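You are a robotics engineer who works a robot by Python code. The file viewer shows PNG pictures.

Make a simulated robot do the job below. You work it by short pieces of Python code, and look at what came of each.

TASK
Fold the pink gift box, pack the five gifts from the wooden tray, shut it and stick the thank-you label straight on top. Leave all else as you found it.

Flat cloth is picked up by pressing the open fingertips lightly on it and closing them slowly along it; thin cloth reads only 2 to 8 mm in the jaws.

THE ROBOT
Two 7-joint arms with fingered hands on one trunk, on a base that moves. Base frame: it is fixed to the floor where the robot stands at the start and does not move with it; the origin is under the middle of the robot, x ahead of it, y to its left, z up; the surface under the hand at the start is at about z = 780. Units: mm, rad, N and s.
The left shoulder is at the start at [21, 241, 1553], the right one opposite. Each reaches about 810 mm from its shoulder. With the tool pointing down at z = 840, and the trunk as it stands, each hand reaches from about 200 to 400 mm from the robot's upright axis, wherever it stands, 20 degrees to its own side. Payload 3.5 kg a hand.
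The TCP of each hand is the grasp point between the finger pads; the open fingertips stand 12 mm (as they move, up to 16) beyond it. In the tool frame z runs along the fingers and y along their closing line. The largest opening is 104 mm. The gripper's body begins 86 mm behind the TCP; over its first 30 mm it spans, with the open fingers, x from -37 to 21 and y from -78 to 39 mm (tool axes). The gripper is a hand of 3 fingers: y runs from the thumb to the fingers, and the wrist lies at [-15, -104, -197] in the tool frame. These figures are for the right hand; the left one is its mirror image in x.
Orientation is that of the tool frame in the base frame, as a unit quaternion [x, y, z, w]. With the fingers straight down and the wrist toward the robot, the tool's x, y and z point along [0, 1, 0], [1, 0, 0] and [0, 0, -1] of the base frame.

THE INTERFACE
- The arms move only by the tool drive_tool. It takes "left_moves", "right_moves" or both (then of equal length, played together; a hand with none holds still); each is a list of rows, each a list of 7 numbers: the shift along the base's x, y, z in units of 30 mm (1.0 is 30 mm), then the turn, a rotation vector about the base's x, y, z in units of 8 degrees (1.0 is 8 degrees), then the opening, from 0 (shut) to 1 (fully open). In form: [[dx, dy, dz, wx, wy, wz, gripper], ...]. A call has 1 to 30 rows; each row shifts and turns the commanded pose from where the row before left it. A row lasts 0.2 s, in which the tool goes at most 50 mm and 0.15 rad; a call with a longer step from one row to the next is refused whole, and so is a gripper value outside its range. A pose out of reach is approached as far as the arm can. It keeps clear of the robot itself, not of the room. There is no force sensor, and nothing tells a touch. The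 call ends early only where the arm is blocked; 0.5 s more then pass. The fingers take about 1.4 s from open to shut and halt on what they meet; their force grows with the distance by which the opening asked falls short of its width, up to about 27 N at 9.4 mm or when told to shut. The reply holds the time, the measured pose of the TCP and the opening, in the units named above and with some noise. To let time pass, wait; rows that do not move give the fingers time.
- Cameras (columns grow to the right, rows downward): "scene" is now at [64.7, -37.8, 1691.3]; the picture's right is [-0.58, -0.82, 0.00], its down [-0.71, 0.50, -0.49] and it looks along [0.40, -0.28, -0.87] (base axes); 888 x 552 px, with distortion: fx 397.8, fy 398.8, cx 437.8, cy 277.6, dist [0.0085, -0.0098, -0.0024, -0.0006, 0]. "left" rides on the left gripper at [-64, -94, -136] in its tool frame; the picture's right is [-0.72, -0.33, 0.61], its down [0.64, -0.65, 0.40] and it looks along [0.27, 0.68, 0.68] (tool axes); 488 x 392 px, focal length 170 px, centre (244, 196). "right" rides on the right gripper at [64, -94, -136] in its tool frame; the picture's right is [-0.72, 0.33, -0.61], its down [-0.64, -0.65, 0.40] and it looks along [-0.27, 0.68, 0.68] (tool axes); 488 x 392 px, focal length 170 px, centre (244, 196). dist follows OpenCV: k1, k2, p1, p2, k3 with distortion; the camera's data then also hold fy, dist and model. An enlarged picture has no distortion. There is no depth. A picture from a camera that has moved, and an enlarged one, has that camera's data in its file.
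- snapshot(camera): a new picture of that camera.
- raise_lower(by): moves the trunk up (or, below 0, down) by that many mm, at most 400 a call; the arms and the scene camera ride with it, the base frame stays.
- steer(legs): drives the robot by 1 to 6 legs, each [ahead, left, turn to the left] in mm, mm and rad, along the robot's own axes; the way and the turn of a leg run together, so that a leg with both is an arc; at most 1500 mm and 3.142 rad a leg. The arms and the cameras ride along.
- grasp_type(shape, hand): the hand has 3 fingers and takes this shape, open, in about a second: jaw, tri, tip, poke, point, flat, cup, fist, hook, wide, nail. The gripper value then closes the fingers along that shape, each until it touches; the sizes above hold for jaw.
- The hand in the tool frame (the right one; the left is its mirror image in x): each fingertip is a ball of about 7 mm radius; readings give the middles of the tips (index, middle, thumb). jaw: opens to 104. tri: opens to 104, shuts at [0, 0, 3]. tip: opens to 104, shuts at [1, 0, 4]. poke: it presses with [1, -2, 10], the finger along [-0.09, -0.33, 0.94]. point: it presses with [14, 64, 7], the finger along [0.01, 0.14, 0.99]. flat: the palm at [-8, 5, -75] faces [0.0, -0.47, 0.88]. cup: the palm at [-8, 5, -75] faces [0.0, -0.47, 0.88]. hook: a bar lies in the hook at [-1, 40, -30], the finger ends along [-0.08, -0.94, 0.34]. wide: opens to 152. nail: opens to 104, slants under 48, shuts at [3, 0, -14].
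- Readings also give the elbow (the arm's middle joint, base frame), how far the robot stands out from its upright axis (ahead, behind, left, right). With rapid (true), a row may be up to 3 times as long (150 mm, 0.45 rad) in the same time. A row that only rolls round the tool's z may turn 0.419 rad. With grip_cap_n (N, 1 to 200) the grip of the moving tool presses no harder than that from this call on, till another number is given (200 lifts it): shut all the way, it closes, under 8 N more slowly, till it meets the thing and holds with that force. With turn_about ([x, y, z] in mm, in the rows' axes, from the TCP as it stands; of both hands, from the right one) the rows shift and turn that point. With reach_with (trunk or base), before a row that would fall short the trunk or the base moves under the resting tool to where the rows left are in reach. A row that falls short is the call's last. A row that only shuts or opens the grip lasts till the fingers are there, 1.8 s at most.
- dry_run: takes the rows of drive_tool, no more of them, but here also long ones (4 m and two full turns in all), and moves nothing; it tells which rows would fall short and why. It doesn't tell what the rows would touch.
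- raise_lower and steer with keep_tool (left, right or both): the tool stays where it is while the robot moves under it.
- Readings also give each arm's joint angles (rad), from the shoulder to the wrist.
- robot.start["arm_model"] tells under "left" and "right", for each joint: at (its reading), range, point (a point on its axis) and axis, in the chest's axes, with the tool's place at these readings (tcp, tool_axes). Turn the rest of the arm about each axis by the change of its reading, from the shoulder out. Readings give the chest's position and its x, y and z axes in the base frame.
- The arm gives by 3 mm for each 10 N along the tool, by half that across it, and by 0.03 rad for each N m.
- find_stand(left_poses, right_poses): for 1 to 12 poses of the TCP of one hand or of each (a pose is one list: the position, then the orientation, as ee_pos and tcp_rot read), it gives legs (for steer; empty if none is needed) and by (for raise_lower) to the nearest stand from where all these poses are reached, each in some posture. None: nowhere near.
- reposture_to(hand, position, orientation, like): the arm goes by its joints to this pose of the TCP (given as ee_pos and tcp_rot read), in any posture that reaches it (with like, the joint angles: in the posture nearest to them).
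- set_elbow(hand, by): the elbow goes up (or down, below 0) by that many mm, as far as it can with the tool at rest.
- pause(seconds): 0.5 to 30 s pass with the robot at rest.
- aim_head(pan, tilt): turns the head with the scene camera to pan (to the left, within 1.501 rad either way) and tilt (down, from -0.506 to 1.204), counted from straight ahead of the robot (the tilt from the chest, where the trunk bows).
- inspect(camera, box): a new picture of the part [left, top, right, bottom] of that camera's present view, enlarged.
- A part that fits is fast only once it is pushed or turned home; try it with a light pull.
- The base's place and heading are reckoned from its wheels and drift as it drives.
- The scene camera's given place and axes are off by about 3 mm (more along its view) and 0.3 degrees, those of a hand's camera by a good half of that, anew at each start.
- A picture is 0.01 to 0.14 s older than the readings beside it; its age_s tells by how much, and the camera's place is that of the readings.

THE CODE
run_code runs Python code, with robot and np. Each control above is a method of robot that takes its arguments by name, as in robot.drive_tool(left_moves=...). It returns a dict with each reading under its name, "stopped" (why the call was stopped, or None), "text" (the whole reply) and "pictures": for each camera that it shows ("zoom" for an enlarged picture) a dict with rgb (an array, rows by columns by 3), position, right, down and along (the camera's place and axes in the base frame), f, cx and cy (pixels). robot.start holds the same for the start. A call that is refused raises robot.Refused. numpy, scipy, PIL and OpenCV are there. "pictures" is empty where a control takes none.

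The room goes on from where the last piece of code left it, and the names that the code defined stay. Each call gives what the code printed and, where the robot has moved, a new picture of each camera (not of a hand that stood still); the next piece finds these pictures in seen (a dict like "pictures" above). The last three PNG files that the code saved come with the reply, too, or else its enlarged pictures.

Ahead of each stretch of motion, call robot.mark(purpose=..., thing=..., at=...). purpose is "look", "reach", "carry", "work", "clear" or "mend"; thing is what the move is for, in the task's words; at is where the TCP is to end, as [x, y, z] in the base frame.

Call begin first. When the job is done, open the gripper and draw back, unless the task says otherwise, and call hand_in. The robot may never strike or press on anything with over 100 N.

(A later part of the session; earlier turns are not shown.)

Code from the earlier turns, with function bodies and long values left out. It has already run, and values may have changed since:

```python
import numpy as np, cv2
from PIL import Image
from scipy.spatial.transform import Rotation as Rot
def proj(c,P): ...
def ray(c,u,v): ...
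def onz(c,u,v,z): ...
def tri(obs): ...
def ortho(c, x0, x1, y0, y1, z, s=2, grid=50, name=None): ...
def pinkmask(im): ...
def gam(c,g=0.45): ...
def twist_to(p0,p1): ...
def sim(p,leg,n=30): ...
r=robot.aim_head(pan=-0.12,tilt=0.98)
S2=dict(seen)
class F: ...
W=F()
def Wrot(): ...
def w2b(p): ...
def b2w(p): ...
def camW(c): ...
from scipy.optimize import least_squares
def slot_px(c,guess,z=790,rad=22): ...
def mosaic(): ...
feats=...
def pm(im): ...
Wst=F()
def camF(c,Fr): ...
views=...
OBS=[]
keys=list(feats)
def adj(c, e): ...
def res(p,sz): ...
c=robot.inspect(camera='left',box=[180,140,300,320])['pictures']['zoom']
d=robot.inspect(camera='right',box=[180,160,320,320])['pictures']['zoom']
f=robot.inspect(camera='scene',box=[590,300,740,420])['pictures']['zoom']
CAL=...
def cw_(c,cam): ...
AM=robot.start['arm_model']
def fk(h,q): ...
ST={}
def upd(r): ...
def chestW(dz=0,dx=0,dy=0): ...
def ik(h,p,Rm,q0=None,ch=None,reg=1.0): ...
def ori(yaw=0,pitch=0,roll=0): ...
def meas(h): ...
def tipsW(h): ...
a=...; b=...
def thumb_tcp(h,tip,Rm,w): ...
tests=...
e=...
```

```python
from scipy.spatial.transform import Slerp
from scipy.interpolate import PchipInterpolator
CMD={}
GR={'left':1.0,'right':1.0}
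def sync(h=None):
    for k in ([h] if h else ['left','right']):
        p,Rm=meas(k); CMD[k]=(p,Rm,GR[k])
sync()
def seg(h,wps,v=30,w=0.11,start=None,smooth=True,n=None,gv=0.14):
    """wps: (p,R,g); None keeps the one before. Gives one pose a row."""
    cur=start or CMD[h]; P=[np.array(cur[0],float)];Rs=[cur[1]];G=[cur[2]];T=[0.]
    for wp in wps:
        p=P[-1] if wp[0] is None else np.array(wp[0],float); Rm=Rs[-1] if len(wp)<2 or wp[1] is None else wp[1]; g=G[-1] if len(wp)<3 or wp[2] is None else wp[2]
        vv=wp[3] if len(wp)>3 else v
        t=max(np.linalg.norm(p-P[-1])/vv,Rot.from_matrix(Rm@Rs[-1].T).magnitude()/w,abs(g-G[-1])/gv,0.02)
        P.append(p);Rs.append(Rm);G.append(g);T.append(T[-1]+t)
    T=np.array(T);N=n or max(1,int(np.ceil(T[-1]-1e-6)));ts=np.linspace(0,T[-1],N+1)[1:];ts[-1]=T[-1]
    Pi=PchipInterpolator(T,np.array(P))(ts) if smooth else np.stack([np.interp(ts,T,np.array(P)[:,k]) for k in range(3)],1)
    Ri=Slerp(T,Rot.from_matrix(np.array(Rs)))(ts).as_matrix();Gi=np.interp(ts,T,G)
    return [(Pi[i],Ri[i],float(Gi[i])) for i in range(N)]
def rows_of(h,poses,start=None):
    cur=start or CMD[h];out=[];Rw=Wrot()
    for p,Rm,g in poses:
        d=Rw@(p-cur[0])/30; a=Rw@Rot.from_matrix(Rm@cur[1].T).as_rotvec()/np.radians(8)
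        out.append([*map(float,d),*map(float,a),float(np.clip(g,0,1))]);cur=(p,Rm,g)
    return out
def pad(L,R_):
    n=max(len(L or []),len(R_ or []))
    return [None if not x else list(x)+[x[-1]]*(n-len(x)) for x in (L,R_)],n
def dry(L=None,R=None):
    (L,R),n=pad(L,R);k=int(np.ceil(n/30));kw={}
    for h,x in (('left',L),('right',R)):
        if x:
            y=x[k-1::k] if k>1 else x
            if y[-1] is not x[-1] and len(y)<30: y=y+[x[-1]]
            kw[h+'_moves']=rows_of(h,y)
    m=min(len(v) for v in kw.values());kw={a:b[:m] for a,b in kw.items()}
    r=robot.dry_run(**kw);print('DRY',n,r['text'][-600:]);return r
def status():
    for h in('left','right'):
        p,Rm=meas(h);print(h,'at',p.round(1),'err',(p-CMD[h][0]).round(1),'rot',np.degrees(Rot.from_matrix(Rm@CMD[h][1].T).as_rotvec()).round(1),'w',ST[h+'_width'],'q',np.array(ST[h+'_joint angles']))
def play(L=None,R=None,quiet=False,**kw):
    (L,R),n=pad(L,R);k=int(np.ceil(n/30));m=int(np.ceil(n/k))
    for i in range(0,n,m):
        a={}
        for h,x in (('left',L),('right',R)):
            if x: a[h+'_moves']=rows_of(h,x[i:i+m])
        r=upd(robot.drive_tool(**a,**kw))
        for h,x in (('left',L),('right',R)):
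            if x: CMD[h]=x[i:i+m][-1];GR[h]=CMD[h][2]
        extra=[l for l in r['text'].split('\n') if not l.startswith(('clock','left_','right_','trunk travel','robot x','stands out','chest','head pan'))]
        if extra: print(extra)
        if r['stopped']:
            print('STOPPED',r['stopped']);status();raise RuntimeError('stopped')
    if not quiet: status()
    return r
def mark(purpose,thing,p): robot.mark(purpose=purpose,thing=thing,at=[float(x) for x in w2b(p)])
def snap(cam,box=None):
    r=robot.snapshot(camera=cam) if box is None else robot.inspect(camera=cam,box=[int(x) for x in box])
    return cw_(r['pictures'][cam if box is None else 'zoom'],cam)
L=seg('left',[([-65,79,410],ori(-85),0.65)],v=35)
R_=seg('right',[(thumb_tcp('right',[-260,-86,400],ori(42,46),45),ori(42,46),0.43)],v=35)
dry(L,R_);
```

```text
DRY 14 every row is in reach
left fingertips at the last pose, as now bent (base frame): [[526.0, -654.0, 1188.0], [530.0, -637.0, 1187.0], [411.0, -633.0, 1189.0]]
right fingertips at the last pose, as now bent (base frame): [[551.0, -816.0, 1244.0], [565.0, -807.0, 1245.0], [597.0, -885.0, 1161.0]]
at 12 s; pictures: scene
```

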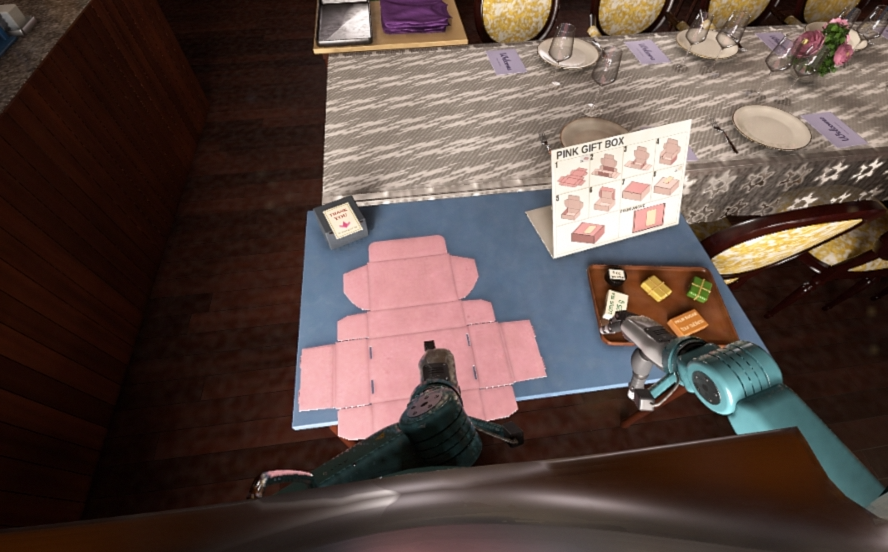

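```python
D_hi=snap('scene',[300,185,400,260]); T_hi=snap('scene',[575,250,750,360]); Dr=snap('right',[110,0,190,65])
mark("reach","pink gift box",[5,55,100])
r=upd(robot.steer(legs=[[70,-22,0.019]])); sync(); print(chestW()[0],ST['robot x, y, heading'])
L=seg('left',[([5,55,410],ori(-85),0.65)],v=35)
R_=seg('right',[(thumb_tcp('right',[-190,-110,400],ori(42,46),45),ori(42,46),0.43)],v=35)
play(L,R_)
r=upd(robot.raise_lower(by=-310)); print(r['text']); sync(); status(); print(chestW())
r=upd(robot.aim_head(pan=0.0,tilt=1.02))
```

```text
[-382.25    2.07  771.8 ] [473.3, -965.2, 1.344]
["left joints allow a turn about the tool's z of: [2.793, -2.094]", "right joints allow a turn about the tool's z of: [0.349, -1.047]"]
left at [  6.9  54.5 409.6] err [ 1.9 -0.5 -0.4] rot [ 0.  -0.2  0. ] w 65.1 q [ 0.84  0.58 -1.14  1.76  1.29 -1.07 -0.53]
right at [-173.8  -97.   422.6] err [ 1.9  0.1 -0.2] rot [0.2 0.3 0. ] w 44.5 q [-0.82  0.7  -0.4   2.3   0.18  0.16 -0.05]
clock: 21.5
left_ee_pos: [507.3, -575.9, 883.4]
left_tcp_rot: [0.752, 0.659, 0.002, -0.001]
left_width: 70.2
left_shape: jaw
left_fingertips: [[-6.4, 41.1, 3.9], [11.1, 41.2, 3.7], [-0.5, -40.2, 3.2]]
left_joint angles: [0.782, 0.59, -1.009, 1.913, 1.164, -1.175, -0.464]
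left_elbow: [147.7, -654.2, 1046.6]
right_ee_pos: [616.6, -787.0, 893.6]
right_tcp_rot: [-0.233, 0.891, 0.377, -0.102]
right_width: 44.5
right_shape: jaw
right_fingertips: [[5.6, 29.7, 3.8], [-12.0, 29.9, 4.1], [-0.3, -29.1, 3.0]]
right_joint angles: [-0.869, 0.682, -0.367, 2.32, 0.082, 0.244, -0.035]
right_elbow: [858.9, -1182.3, 1084.4]
trunk travel left (down, up): [-337.0, 417.0]
robot x, y, heading: [473.4, -965.0, 1.344]
stands out: [445.0, 240.0, 460.0, 496.0]
chest position: [484.5, -930.0, 1242.7]
chest axes: [[0.2194, 0.9705, -0.0998], [-0.9754, 0.2205, 0.0], [0.022, 0.0973, 0.995]]
head pan, tilt: [-0.12, 0.981]
left at [  6.4  55.7 101.4] err [0. 0. 0.] rot [0. 0. 0.] w 70.2 q [ 0.78  0.59 -1.01  1.91  1.16 -1.18 -0.46]
right at [-175.8  -97.   111.6] err [0. 0. 0.] rot [0. 0. 0.] w 44.5 q [-0.87  0.68 -0.37  2.32  0.08  0.24 -0.04]
(array([-344.17,    0.83,  460.7 ]), array([[ 0.99,  0.  ,  0.1 ],
       [-0.  ,  1.  , -0.  ],
       [-0.1 ,  0.  ,  0.99]]))
at 23 s; pictures: scene, right, left, 032_zoom.png, 033_zoom.png, 034_zoom.png
```

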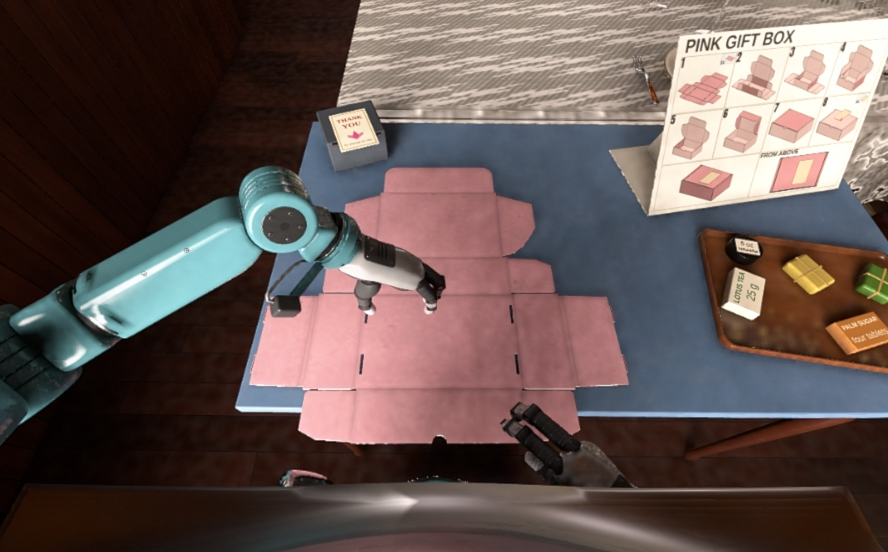

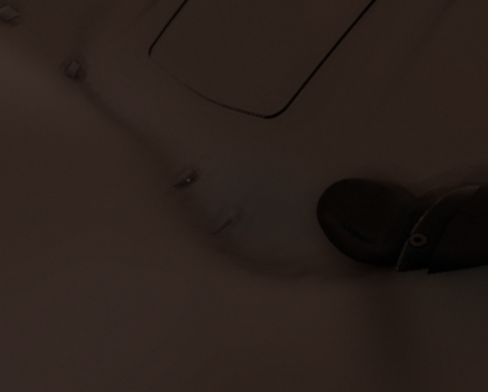

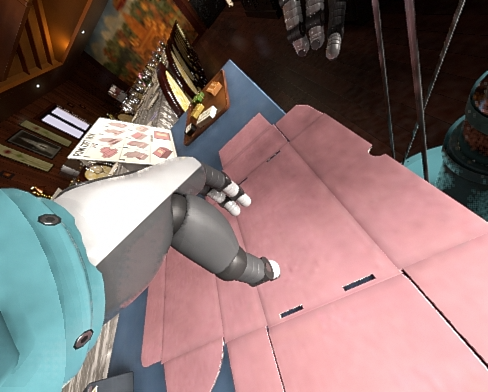

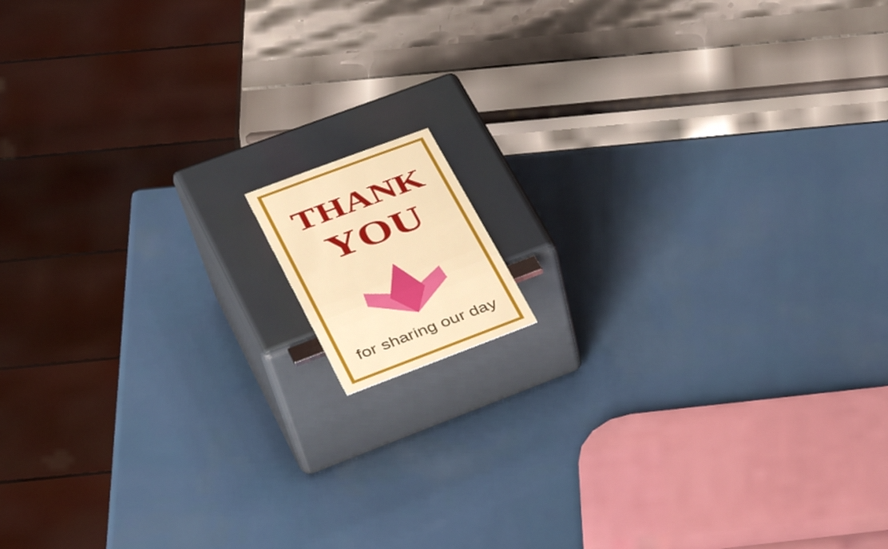

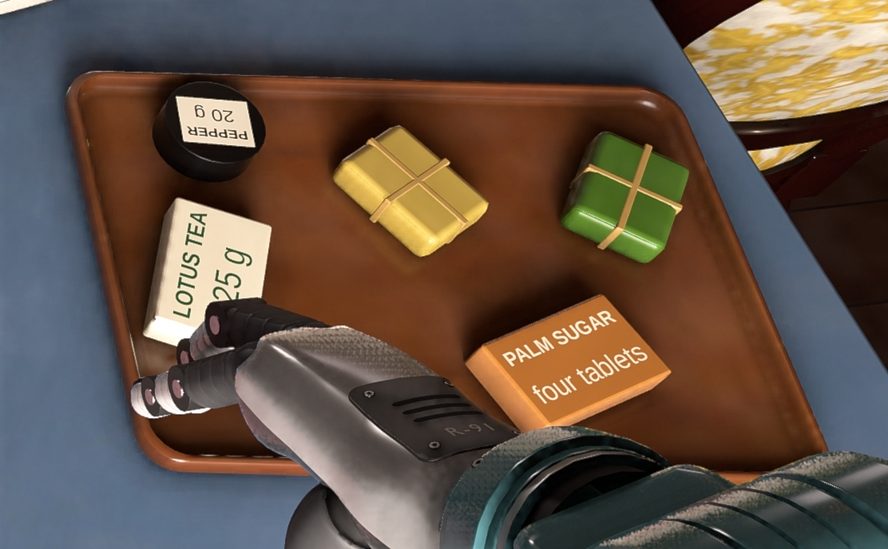

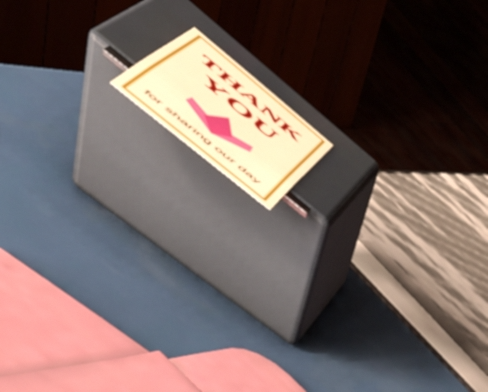

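```python
S3=dict(seen)
cr=cw_(S3['right'],'right');cl=cw_(S3['left'],'left');cs=cw_(S3['scene'],'scene')
print(cr['position'],cl['position'],cs['position'])
a=np.clip(S3['right']['rgb'].astype(float)*4,0,255).astype(np.uint8)
for t in tipsW('right'): cv2.circle(a,tuple(proj(cr,t).round().astype(int)),4,(255,255,0),1)
b=gam(S3['left'])['rgb']
Image.fromarray(cv2.resize(np.hstack([a,b]),None,fx=1.5,fy=1.5)).save('a.png')
z=snap('left',[250,0,488,260]);Image.fromarray(cv2.resize(gam(z)['rgb'],None,fx=2,fy=2)).save('b.png')
Image.fromarray(cv2.resize(np.hstack([gam(S2['left'])['rgb'],gam(S2['right'])['rgb']]),None,fx=1.5,fy=1.5)).save('c.png')
```

```text
[-340.02 -160.7   141.17] [-66.91 142.22 234.12] [-257.12    1.73  601.24]
at 23 s; pictures: a.png, b.png, c.png
```

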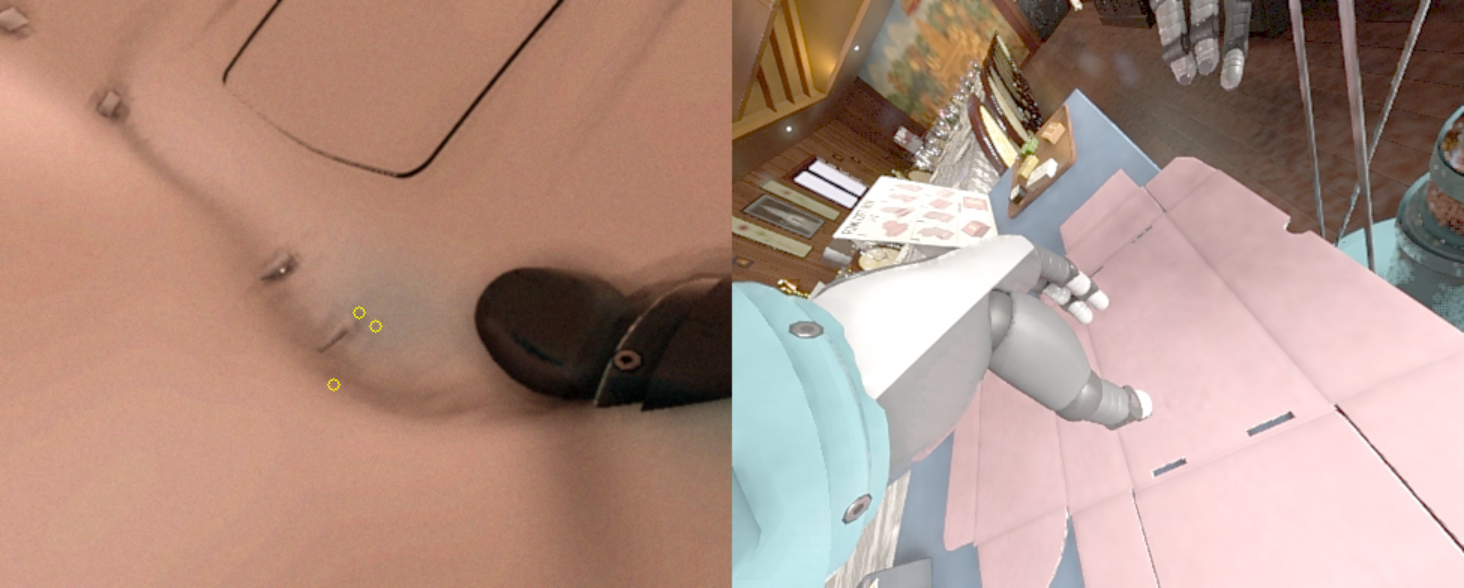

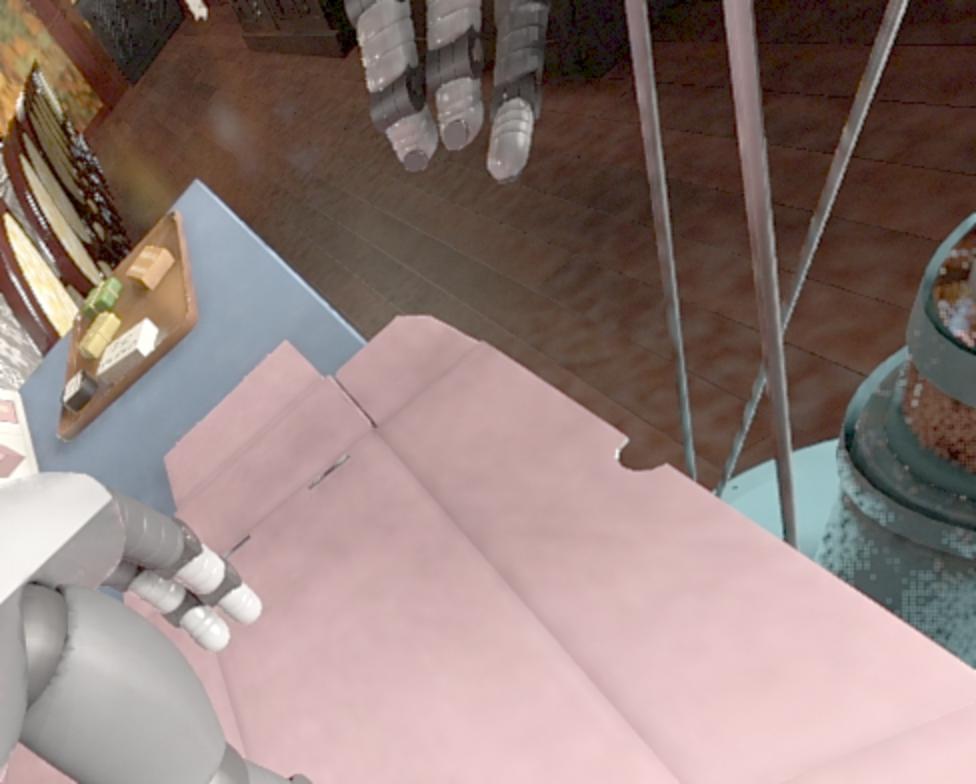

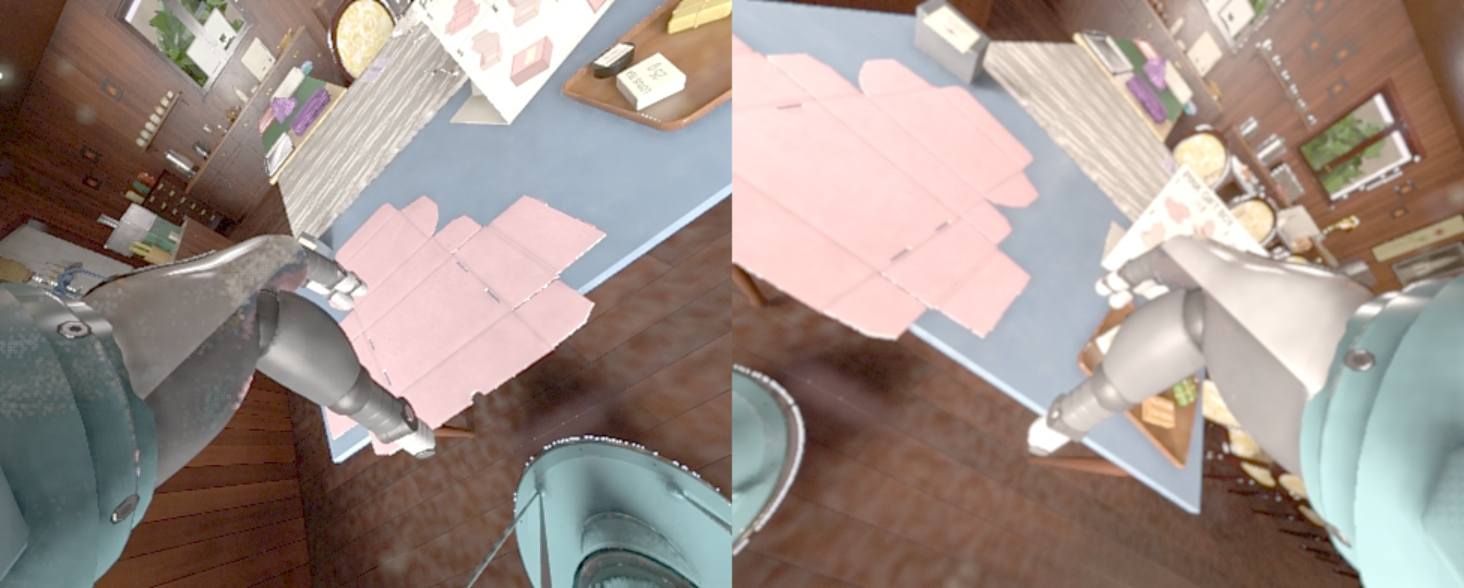

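```python
# ---- box model: panels with hinge angles (deg), in the box frame B (x,y,yaw,z in W)
A0=dict(front=0,back=0,eFL=0,eFR=0,eBL=0,eBR=0,oL=0,oR=0,bL=0,bR=0,iL=0,iR=0,lid=0,dL=0,dR=0,tuck=0,x=0,y=0,yaw=0,z=0,pitch=0,roll=0)
def hinge(p,a,deg):
    T=np.eye(4);Rm=Rot.from_rotvec(np.array(a,float)*np.radians(deg)).as_matrix();T[:3,:3]=Rm;T[:3,3]=np.array(p)-Rm@np.array(p);return T
ZH=-0.8
def frames(A):
    B=np.eye(4);B[:3,:3]=Rot.from_euler('xyz',[A['roll'],A['pitch'],A['yaw']],degrees=True).as_matrix();B[:3,3]=[A['x'],A['y'],A['z']]
    T={'base':B}
    T['front']=B@hinge([-81,0,ZH],[0,1,0],A['front']);T['back']=B@hinge([81,0,ZH],[0,-1,0],A['back'])
    T['lid']=T['back']@hinge([159,0,ZH],[0,-1,0],A['lid']);T['tuck']=T['lid']@hinge([318.5,0,ZH],[0,-1,0],A['tuck'])
    for S,s in(('L',1),('R',-1)):
        T['eF'+S]=T['front']@hinge([0,125.3*s,ZH],[s,0,0],A['eF'+S]);T['eB'+S]=T['back']@hinge([0,125.3*s,ZH],[s,0,0],A['eB'+S])
        T['o'+S]=B@hinge([0,128*s,ZH],[s,0,0],A['o'+S]);T['b'+S]=T['o'+S]@hinge([0,207*s,ZH],[s,0,0],A['b'+S]);T['i'+S]=T['b'+S]@hinge([0,213.3*s,ZH],[s,0,0],A['i'+S])
        T['d'+S]=T['lid']@hinge([0,117.7*s,ZH],[s,0,0],A['d'+S])
    return T
def rect(x0,x1,y0,y1): return [(x0,y0),(x1,y0),(x1,y1),(x0,y1)]
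POLY={'base':rect(-81,81,-128,128),'front':rect(-159,-81,-125.3,125.3),'back':rect(81,159,-125.3,125.3),'lid':rect(159,318.5,-117.7,117.7),
'tuck':[(318.5,-112.5),(368,-112.5),(379,-109.6),(387.5,-101.5),(390.5,-90),(390.5,90),(387.5,101.5),(379,109.6),(368,112.5),(318.5,112.5)]}
for S,s in(('L',1),('R',-1)):
    ear=[(84.5,125.3),(84.5,199),(88,202.5),(141.5,202.5),(154,177.5),(157,125.3)]
    POLY['eB'+S]=[(x,s*y) for x,y in ear];POLY['eF'+S]=[(-x,s*y) for x,y in ear]
    POLY['o'+S]=rect(-83,83,128*s,207*s);POLY['b'+S]=rect(-79,79,207*s,213.3*s)
    POLY['i'+S]=[(x,s*y) for x,y in[(-79,213.3),(79,213.3),(76,289.5),(59,289.5),(57,292.5),(29,292.5),(27,289.5),(-27,289.5),(-29,292.5),(-57,292.5),(-59,289.5),(-76,289.5)]]
    POLY['d'+S]=[(x,s*y) for x,y in[(162,117.7),(163,126),(168,139),(179,152),(200,169),(229,186),(287.5,186),(312,117.7)]]
SLOTS=[rect(a,b,119.5*s,124*s) for s in(1,-1) for a,b in((26.5,59.5),(-59.5,-26.5))]
def pt(A,panel,x,y,z=0): return (frames(A)[panel]@np.array([x,y,z,1.]))[:3]
def polysW(A):
    T=frames(A);out={}
    for k,P in POLY.items(): out[k]=(np.c_[np.array(P,float),np.zeros(len(P)),np.ones(len(P))]@T[k].T)[:,:3]
    for i,P in enumerate(SLOTS): out['slot%d'%i]=(np.c_[np.array(P,float),np.zeros(4),np.ones(4)]@T['base'].T)[:,:3]
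    return out
def overlay(c,A,sc=1.5,name=None,only=None,tips=True,g=0.8,extra=None):
    im=cv2.resize(gam(c,g)['rgb'],None,fx=sc,fy=sc,interpolation=cv2.INTER_CUBIC)
    def px(P): return ((proj(c,P)+0.5)*sc-0.5)
    if A is not None:
      for k,P in polysW(A).items():
        if only and k not in only: continue
        if ((P-c['position'])@c['along']).min()<10: continue
        cv2.polylines(im,[(px(P)*16).astype(np.int32)],True,(0,255,0),1,cv2.LINE_AA,4)
    if tips:
        for h in('left','right'):
            for t in tipsW(h):
                d=(t-c['position'])@c['along']
                if d>20: cv2.circle(im,tuple((px(t)*16).astype(int)),int(16*sc*7*c['f']/d),(255,255,0),1,cv2.LINE_AA,4)
    for P in (extra or []): cv2.polylines(im,[(px(np.array(P))*16).astype(np.int32)],True,(0,255,255),1,cv2.LINE_AA,4)
    if name: Image.fromarray(im).save(name)
    return im
A=dict(A0)
zs=snap('scene',[230,150,650,460]);overlay(zs,A,1.5,'a.png')
zl=snap('left',[150,80,488,392]);overlay(zl,A,2.5,'b.png');
```

```text
at 23 s; pictures: a.png, b.png
```

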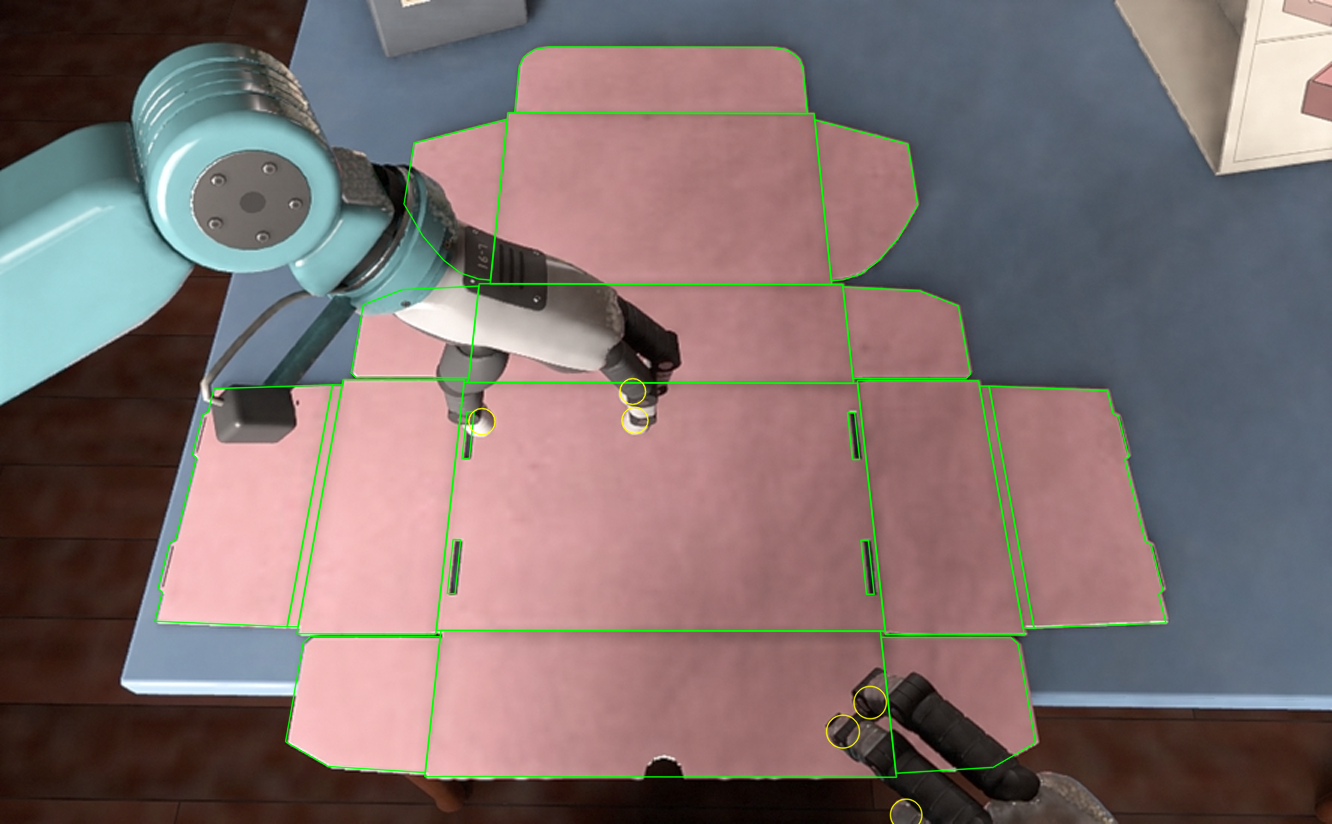

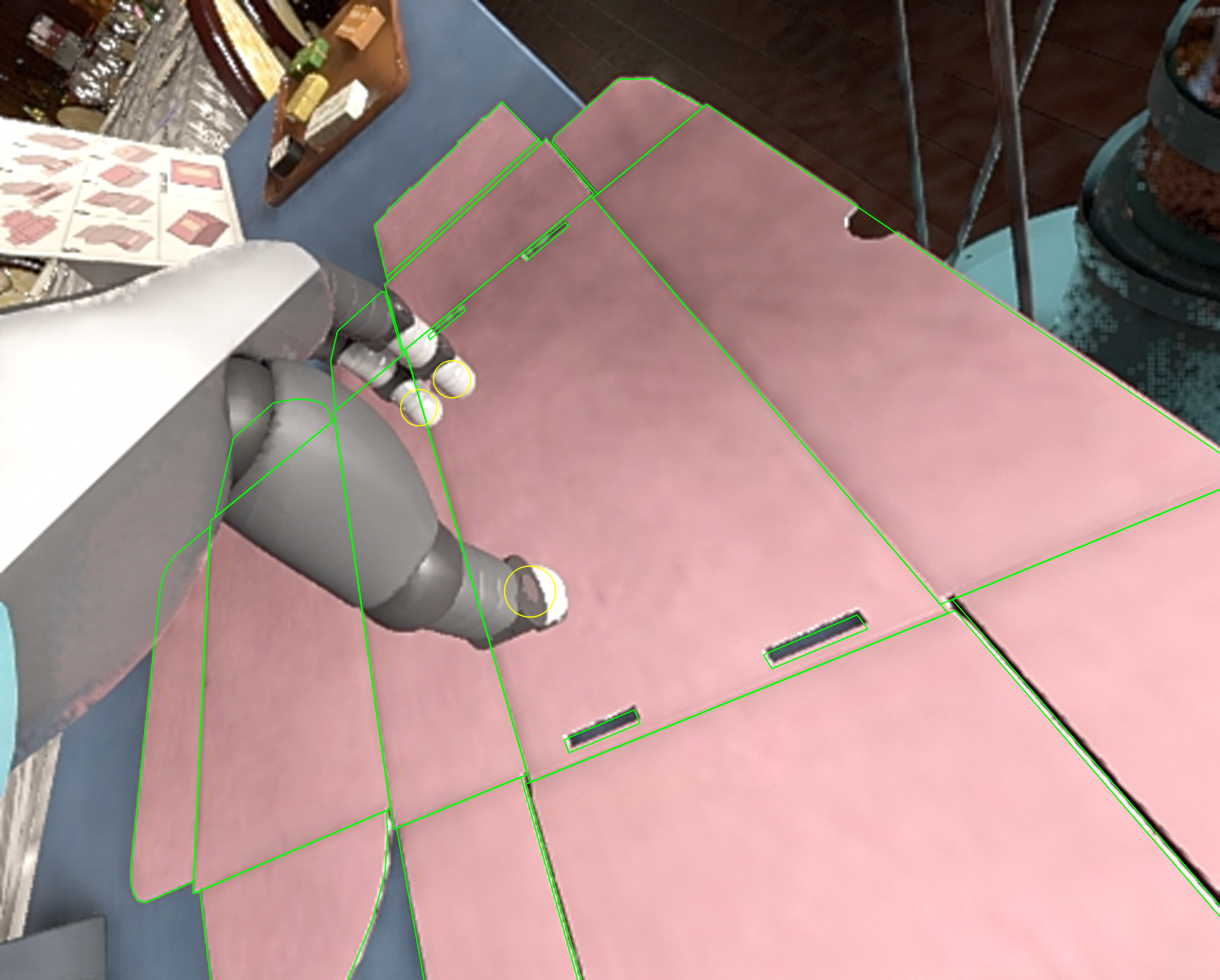

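```python
mark("reach","pink gift box",[-137,-65,0])
L=seg('left',[([10,45,22],ori(-85),0.65,20),([10,45,7.5],None,None,5)])
Rr=ori(60,52);wv=52
R_=seg('right',[(thumb_tcp('right',[-190,-105,30],ori(56,50),wv),ori(56,50),0.5),(thumb_tcp('right',[-178,-95,-28],Rr,wv),Rr,0.5,20),(thumb_tcp('right',[-145,-82,-30],Rr,wv),Rr,0.5,15)],v=25)
dry(L,R_)
r=play(L,R_);print(tipsW('left'),tipsW('right'),ST['left_fingertips'])
```

```text
DRY 8 every row is in reach
left fingertips at the last pose, as now bent (base frame): [[559.0, -586.0, 784.0], [561.0, -569.0, 784.0], [479.0, -569.0, 785.0]]
right fingertips at the last pose, as now bent (base frame): [[576.0, -731.0, 800.0], [587.0, -718.0, 801.0], [608.0, -752.0, 754.0]]
["left joints allow a turn about the tool's z of: [2.793, -1.92]", "right joints allow a turn about the tool's z of: [1.571, -3.142]"]
left at [10.6 43.6 12.4] err [ 0.6 -1.4  4.9] rot [-0.2 -0.   0. ] w 67.0 q [ 0.68  0.5  -1.07  1.67  1.11 -1.   -0.64]
right at [-135.3  -68.2   -4.1] err [ 0.2 -2.6 -1.6] rot [-0.2 -0.2 -0.2] w 51.1 q [-0.19  0.71 -0.82  1.67 -0.06  0.62  0.26]
[[ 7.79  3.    8.61]
 [24.86  4.1   8.42]
 [ 6.61 83.6   9.09]] [[-129.24  -44.84   19.92]
 [-114.6   -53.49   19.22]
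 [-145.07  -84.32  -32.31]] [[-6.4, 40.2, 3.9], [10.7, 40.6, 4.1], [-0.5, -40.2, 3.2]]
at 25 s; pictures: scene, right, left
```

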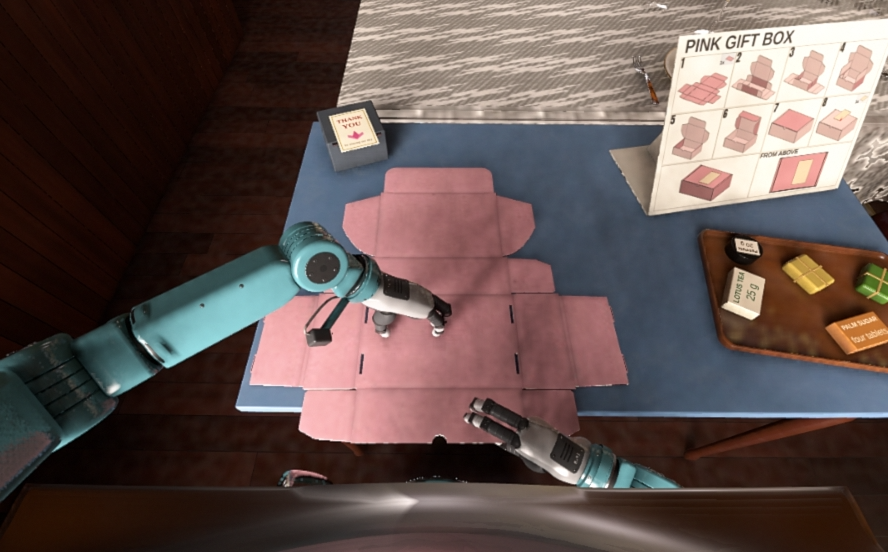

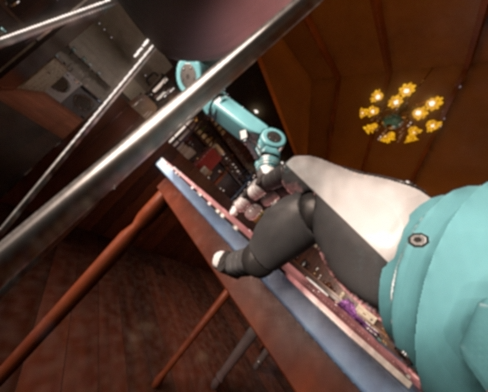

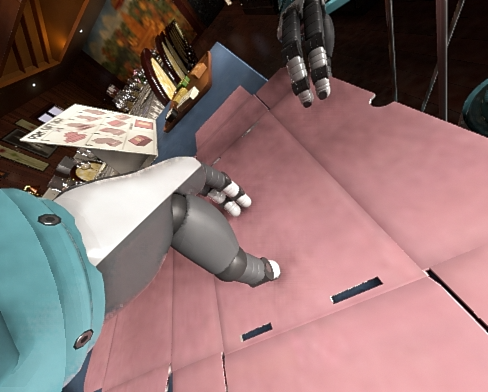

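```python
z=snap('right',[150,140,430,392]);Image.fromarray(cv2.resize(gam(z,0.7)['rgb'],None,fx=2.4,fy=2.4,interpolation=cv2.INTER_CUBIC)).save('a.png');print(z['position'])
z=snap('right',[195,215,275,285]);Image.fromarray(cv2.resize(gam(z,0.5)['rgb'],None,fx=2,fy=2,interpolation=cv2.INTER_CUBIC)).save('b.png')
def front_tip(th,r,y,off=9.5):
    a=np.radians(th);u=np.array([-np.cos(a),0,np.sin(a)]);n=np.array([-np.sin(a),0,-np.cos(a)])
    return np.array([-81,y,0])+r*u+off*n
wps=[]
for th,r_,off,pi in[(0,64,28,52),(15,63,21,52),(30,62,15,52),(45,62,11,52),(60,62,9.5,50),(75,62,9.5,48),(90,62,9.5,45),(103,62,9.5,42),(115,62,9.5,40)]:
    Rr=ori(60,pi);wps.append((thumb_tcp('right',front_tip(th,r_,-80,off),Rr,wv),Rr,0.5))
mark("work","pink gift box",wps[-1][0])
R_=seg('right',wps,v=13);dry(None,R_)
r=play(None,R_)
A['front']=115
overlay(snap('scene',[230,150,650,460]),A,1.3,'c.png');
```

```text
[-274.1  -179.22    7.58]
DRY 12 every row is in reach
right fingertips at the last pose, as now bent (base frame): [[583.0, -643.0, 884.0], [595.0, -630.0, 884.0], [626.0, -673.0, 841.0]]
["right joints allow a turn about the tool's z of: [1.222, -4.189]"]
left at [11.  42.5 13.1] err [ 1.  -2.5  5.6] rot [-0.1 -0.3  0.2] w 67.0 q [ 0.68  0.5  -1.07  1.67  1.11 -1.   -0.64]
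right at [-52.5 -60.5  85. ] err [-1.2 -1.5  1.9] rot [ 0.1 -0.  -0.2] w 49.2 q [ 0.19  0.92 -1.    2.09  0.04  0.02  0.51]
at 28 s; pictures: scene, right, a.png, b.png, c.png
```

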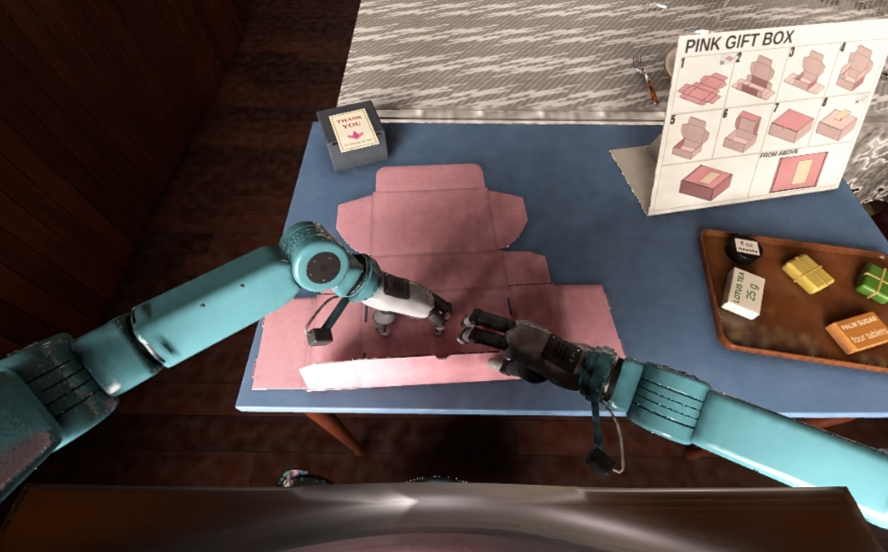

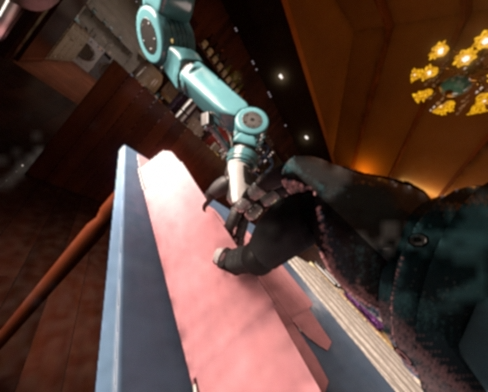

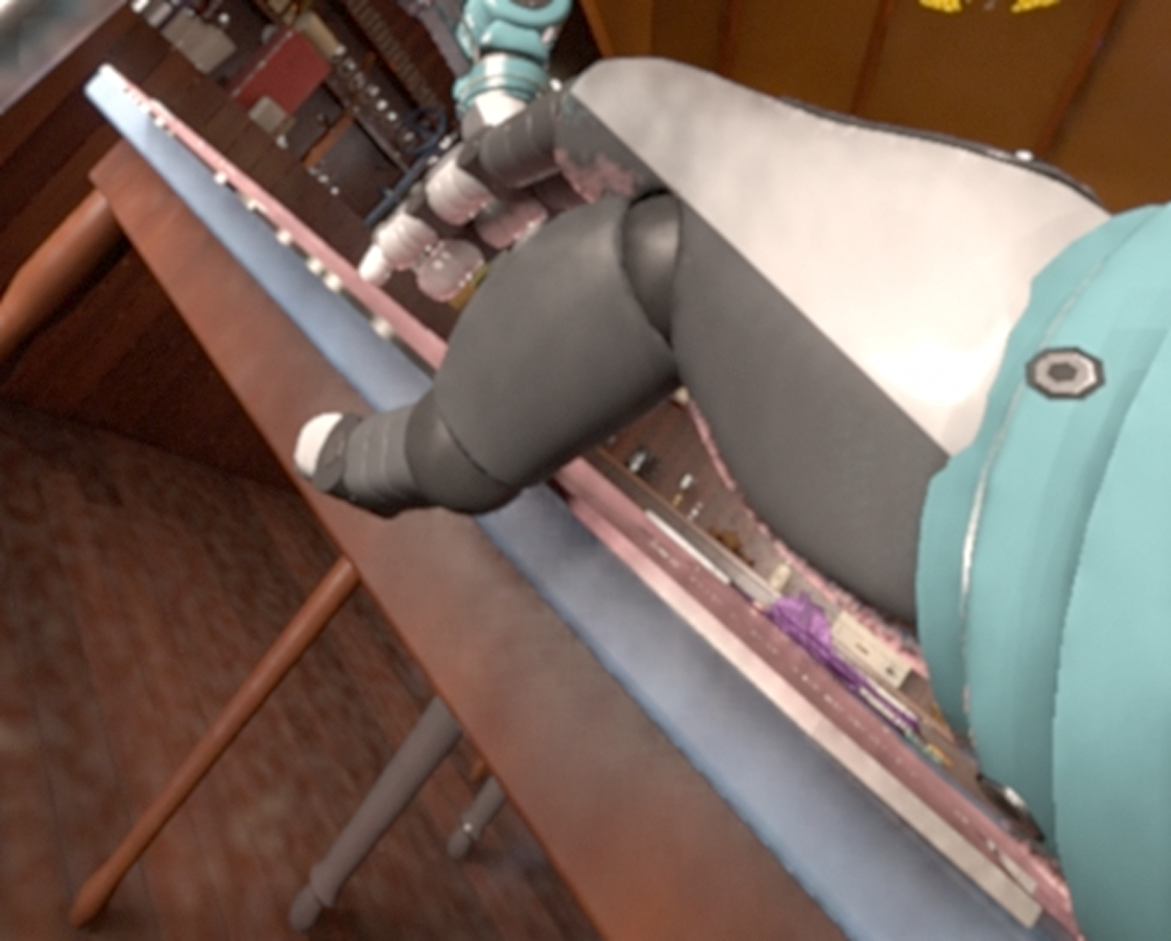

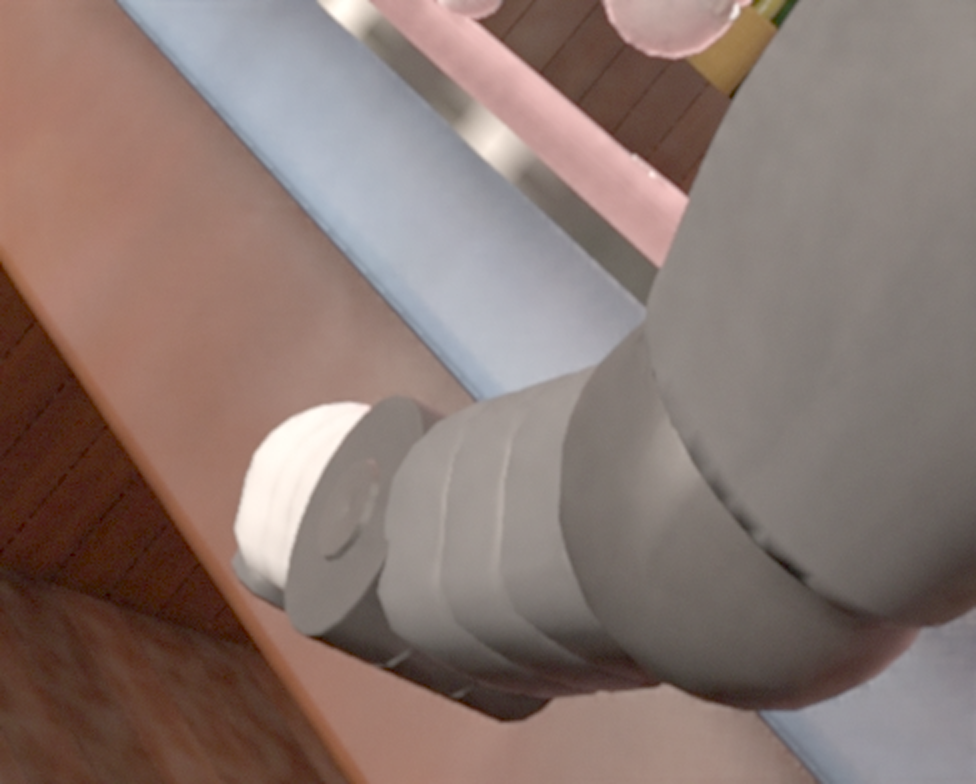

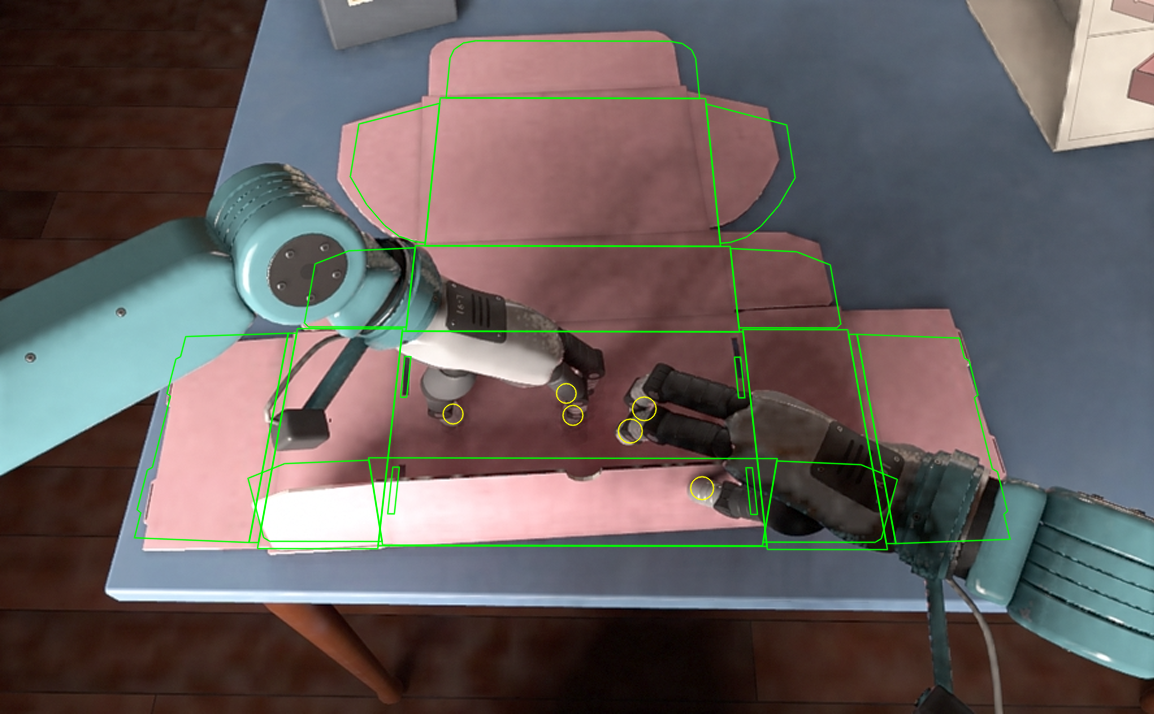

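```python
def fitpts(A,params,obs,verbose=True):
    """obs: (cam, panel, (x,y), (u,v))"""
    def f(p):
        B=dict(A);B.update(zip(params,p));T=frames(B)
        return np.r_[np.concatenate([proj(c,(T[k]@np.array([*xy,0,1.]))[:3])-uv for c,k,xy,uv in obs]),0.01*(p-[A[k] for k in params])]
    s=least_squares(f,np.array([A[k] for k in params],float),loss='soft_l1',f_scale=2)
    A.update({k:float(v) for k,v in zip(params,s.x)})
    if verbose: print({k:round(A[k],1) for k in params},s.fun[:2*len(obs)].round(1))
def visible(c,P,PW,own):
    vis=np.ones(len(P),bool);o=c['position']
    for k,Q in PW.items():
        if k.startswith('slot'): continue
        n=np.cross(Q[1]-Q[0],Q[-1]-Q[0]);
        if np.linalg.norm(n)<1e-6: continue
        n/=np.linalg.norm(n);d=P-o;den=d@n;t=((Q[0]-o)@n)/np.where(abs(den)<1e-9,1e-9,den)
        X=o+d*t[:,None];e1=(Q[1]-Q[0]);e1/=np.linalg.norm(e1);e2=np.cross(n,e1)
        from matplotlib.path import Path
        ins=Path(np.c_[(Q-Q[0])@e1,(Q-Q[0])@e2]).contains_points(np.c_[(X-Q[0])@e1,(X-Q[0])@e2])
        vis&=~(ins&(t>0)&((1-t)*np.linalg.norm(d,axis=1)>3)&(own!=k))
    return vis
def inpoly(poly,pts):
    poly=np.asarray(poly,np.float32);return np.array([cv2.pointPolygonTest(poly,(float(a),float(b)),False)>0 for a,b in pts])
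import sys,types
try: import matplotlib.path
except Exception:
    m=types.ModuleType('matplotlib');mp=types.ModuleType('matplotlib.path')
    class Path:
        def __init__(s,p): s.p=p
        def contains_points(s,q): return inpoly(s.p,q)
    mp.Path=Path;sys.modules['matplotlib']=m;sys.modules['matplotlib.path']=mp
def samples(panels,step=8):
    out=[]
    for k in panels:
        P=np.array(POLY[k],float)
        for a,b in zip(P,np.roll(P,-1,0)):
            Ln=np.linalg.norm(b-a)
            if Ln<9: continue
            for t in np.linspace(0.1,0.9,max(2,int(Ln/step))): out.append((k,a+(b-a)*t,(b-a)/Ln))
    return out
def fit(cams,A,params,panels=None,Ns=(16,10,6,4,3)):
    sm=samples(panels or list(POLY));own=np.array([s[0] for s in sm]);X=np.array([[*s[1],0,1] for s in sm]);D=np.array([[*s[2],0,0] for s in sm])
    def pts(B):
        T=frames(B);M=np.array([T[k] for k in own]);return np.einsum('nij,nj->ni',M,X)[:,:3],np.einsum('nij,nj->ni',M,D)[:,:3]
    ims=[cv2.GaussianBlur(np.sqrt(c['rgb'].astype(np.float32))*16,(0,0),0.8) for c in cams]
    for N in Ns:
        P,Dd=pts(A);PW=polysW(A);data=[]
        for c,im in zip(cams,ims):
            ok=((P-c['position'])@c['along']>20);uv=proj(c,P);t=proj(c,P+Dd)-uv;t/=np.linalg.norm(t,axis=1)[:,None]+1e-9;n=np.c_[-t[:,1],t[:,0]]
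            ok&=(uv[:,0]>N)&(uv[:,1]>N)&(uv[:,0]<im.shape[1]-N)&(uv[:,1]<im.shape[0]-N);ok&=visible(c,P,PW,own)
            ks=np.arange(-N-3,N+3.1,0.5);g=(uv[:,None]+n[:,None]*ks[None,:,None]).astype(np.float32);g=np.nan_to_num(g)
            pr=cv2.remap(im,g[...,0],g[...,1],cv2.INTER_LINEAR)
            gr=np.linalg.norm(pr[:,8:-4]-pr[:,4:-8],axis=2);kk=ks[6:-6]
            pk=(pr[...,0]-pr[...,1]>14)&(pr[...,0]>pr[...,2]+8)&(pr[...,0]>110)&(pr[...,2]>pr[...,1]-8)|(pr.min(-1)>235);bl=(pr[...,2]>pr[...,0]+12)
            good=(pk[:,12:]&(pk[:,:-12]|bl[:,:-12]))|(pk[:,:-12]&bl[:,12:])
            sc=gr*good*np.exp(-0.5*(kk/(0.8*N))**2);j=sc.argmax(1);m=sc.max(1);ok&=m>10
            data.append((c,np.where(ok)[0],uv+n*kk[j][:,None],n,np.clip(m/40,0,1)))
        p0=np.array([A[k] for k in params],float)
        def f(p):
            B=dict(A);B.update(zip(params,p));P,_=pts(B)
            return np.concatenate([((proj(c,P[i])-q[i])*n[i]).sum(1)*w[i] for c,i,q,n,w in data]+[0.05*(p-p0)])
        s=least_squares(f,p0,loss='cauchy',f_scale=max(0.7,N/5),max_nfev=15);A.update({k:float(v) for k,v in zip(params,s.x)})
    print({k:round(A[k],1) for k in params},'n',[len(d[1]) for d in data],'rms',np.median(abs(s.fun)).round(2))
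zs=snap('scene',[230,150,650,460]);zl=snap('left',[150,60,488,392]);zr=snap('right',[80,120,380,392])
A.update(yaw=2.7,x=2,y=0,front=108)
fit([zs],A,['x','y','yaw'],[k for k in POLY if k[:2] not in('fr','eF')]);fit([zs,zl,zr],A,['front','eFL','eFR'],['front','eFL','eFR'])
overlay(zs,A,1.4,'a.png');overlay(zl,A,2.2,'b.png');overlay(zr,A,2.2,'c.png');print(tipsW('right'),ST['right_fingertips'])
```

```text
{'x': 8.7, 'y': -2.9, 'yaw': 3.4} n [437] rms 0.33
{'front': 99.8, 'eFL': -1.1, 'eFR': -1.7} n [82, 94, 76] rms 0.93
[[-44.07 -33.35 103.76]
 [-29.52 -42.15 103.  ]
 [-64.15 -78.72  63.58]] [[6.4, 33.3, 3.5], [-10.6, 32.6, 3.9], [0.9, -30.3, 2.5]]
at 28 s; pictures: a.png, b.png, c.png
```

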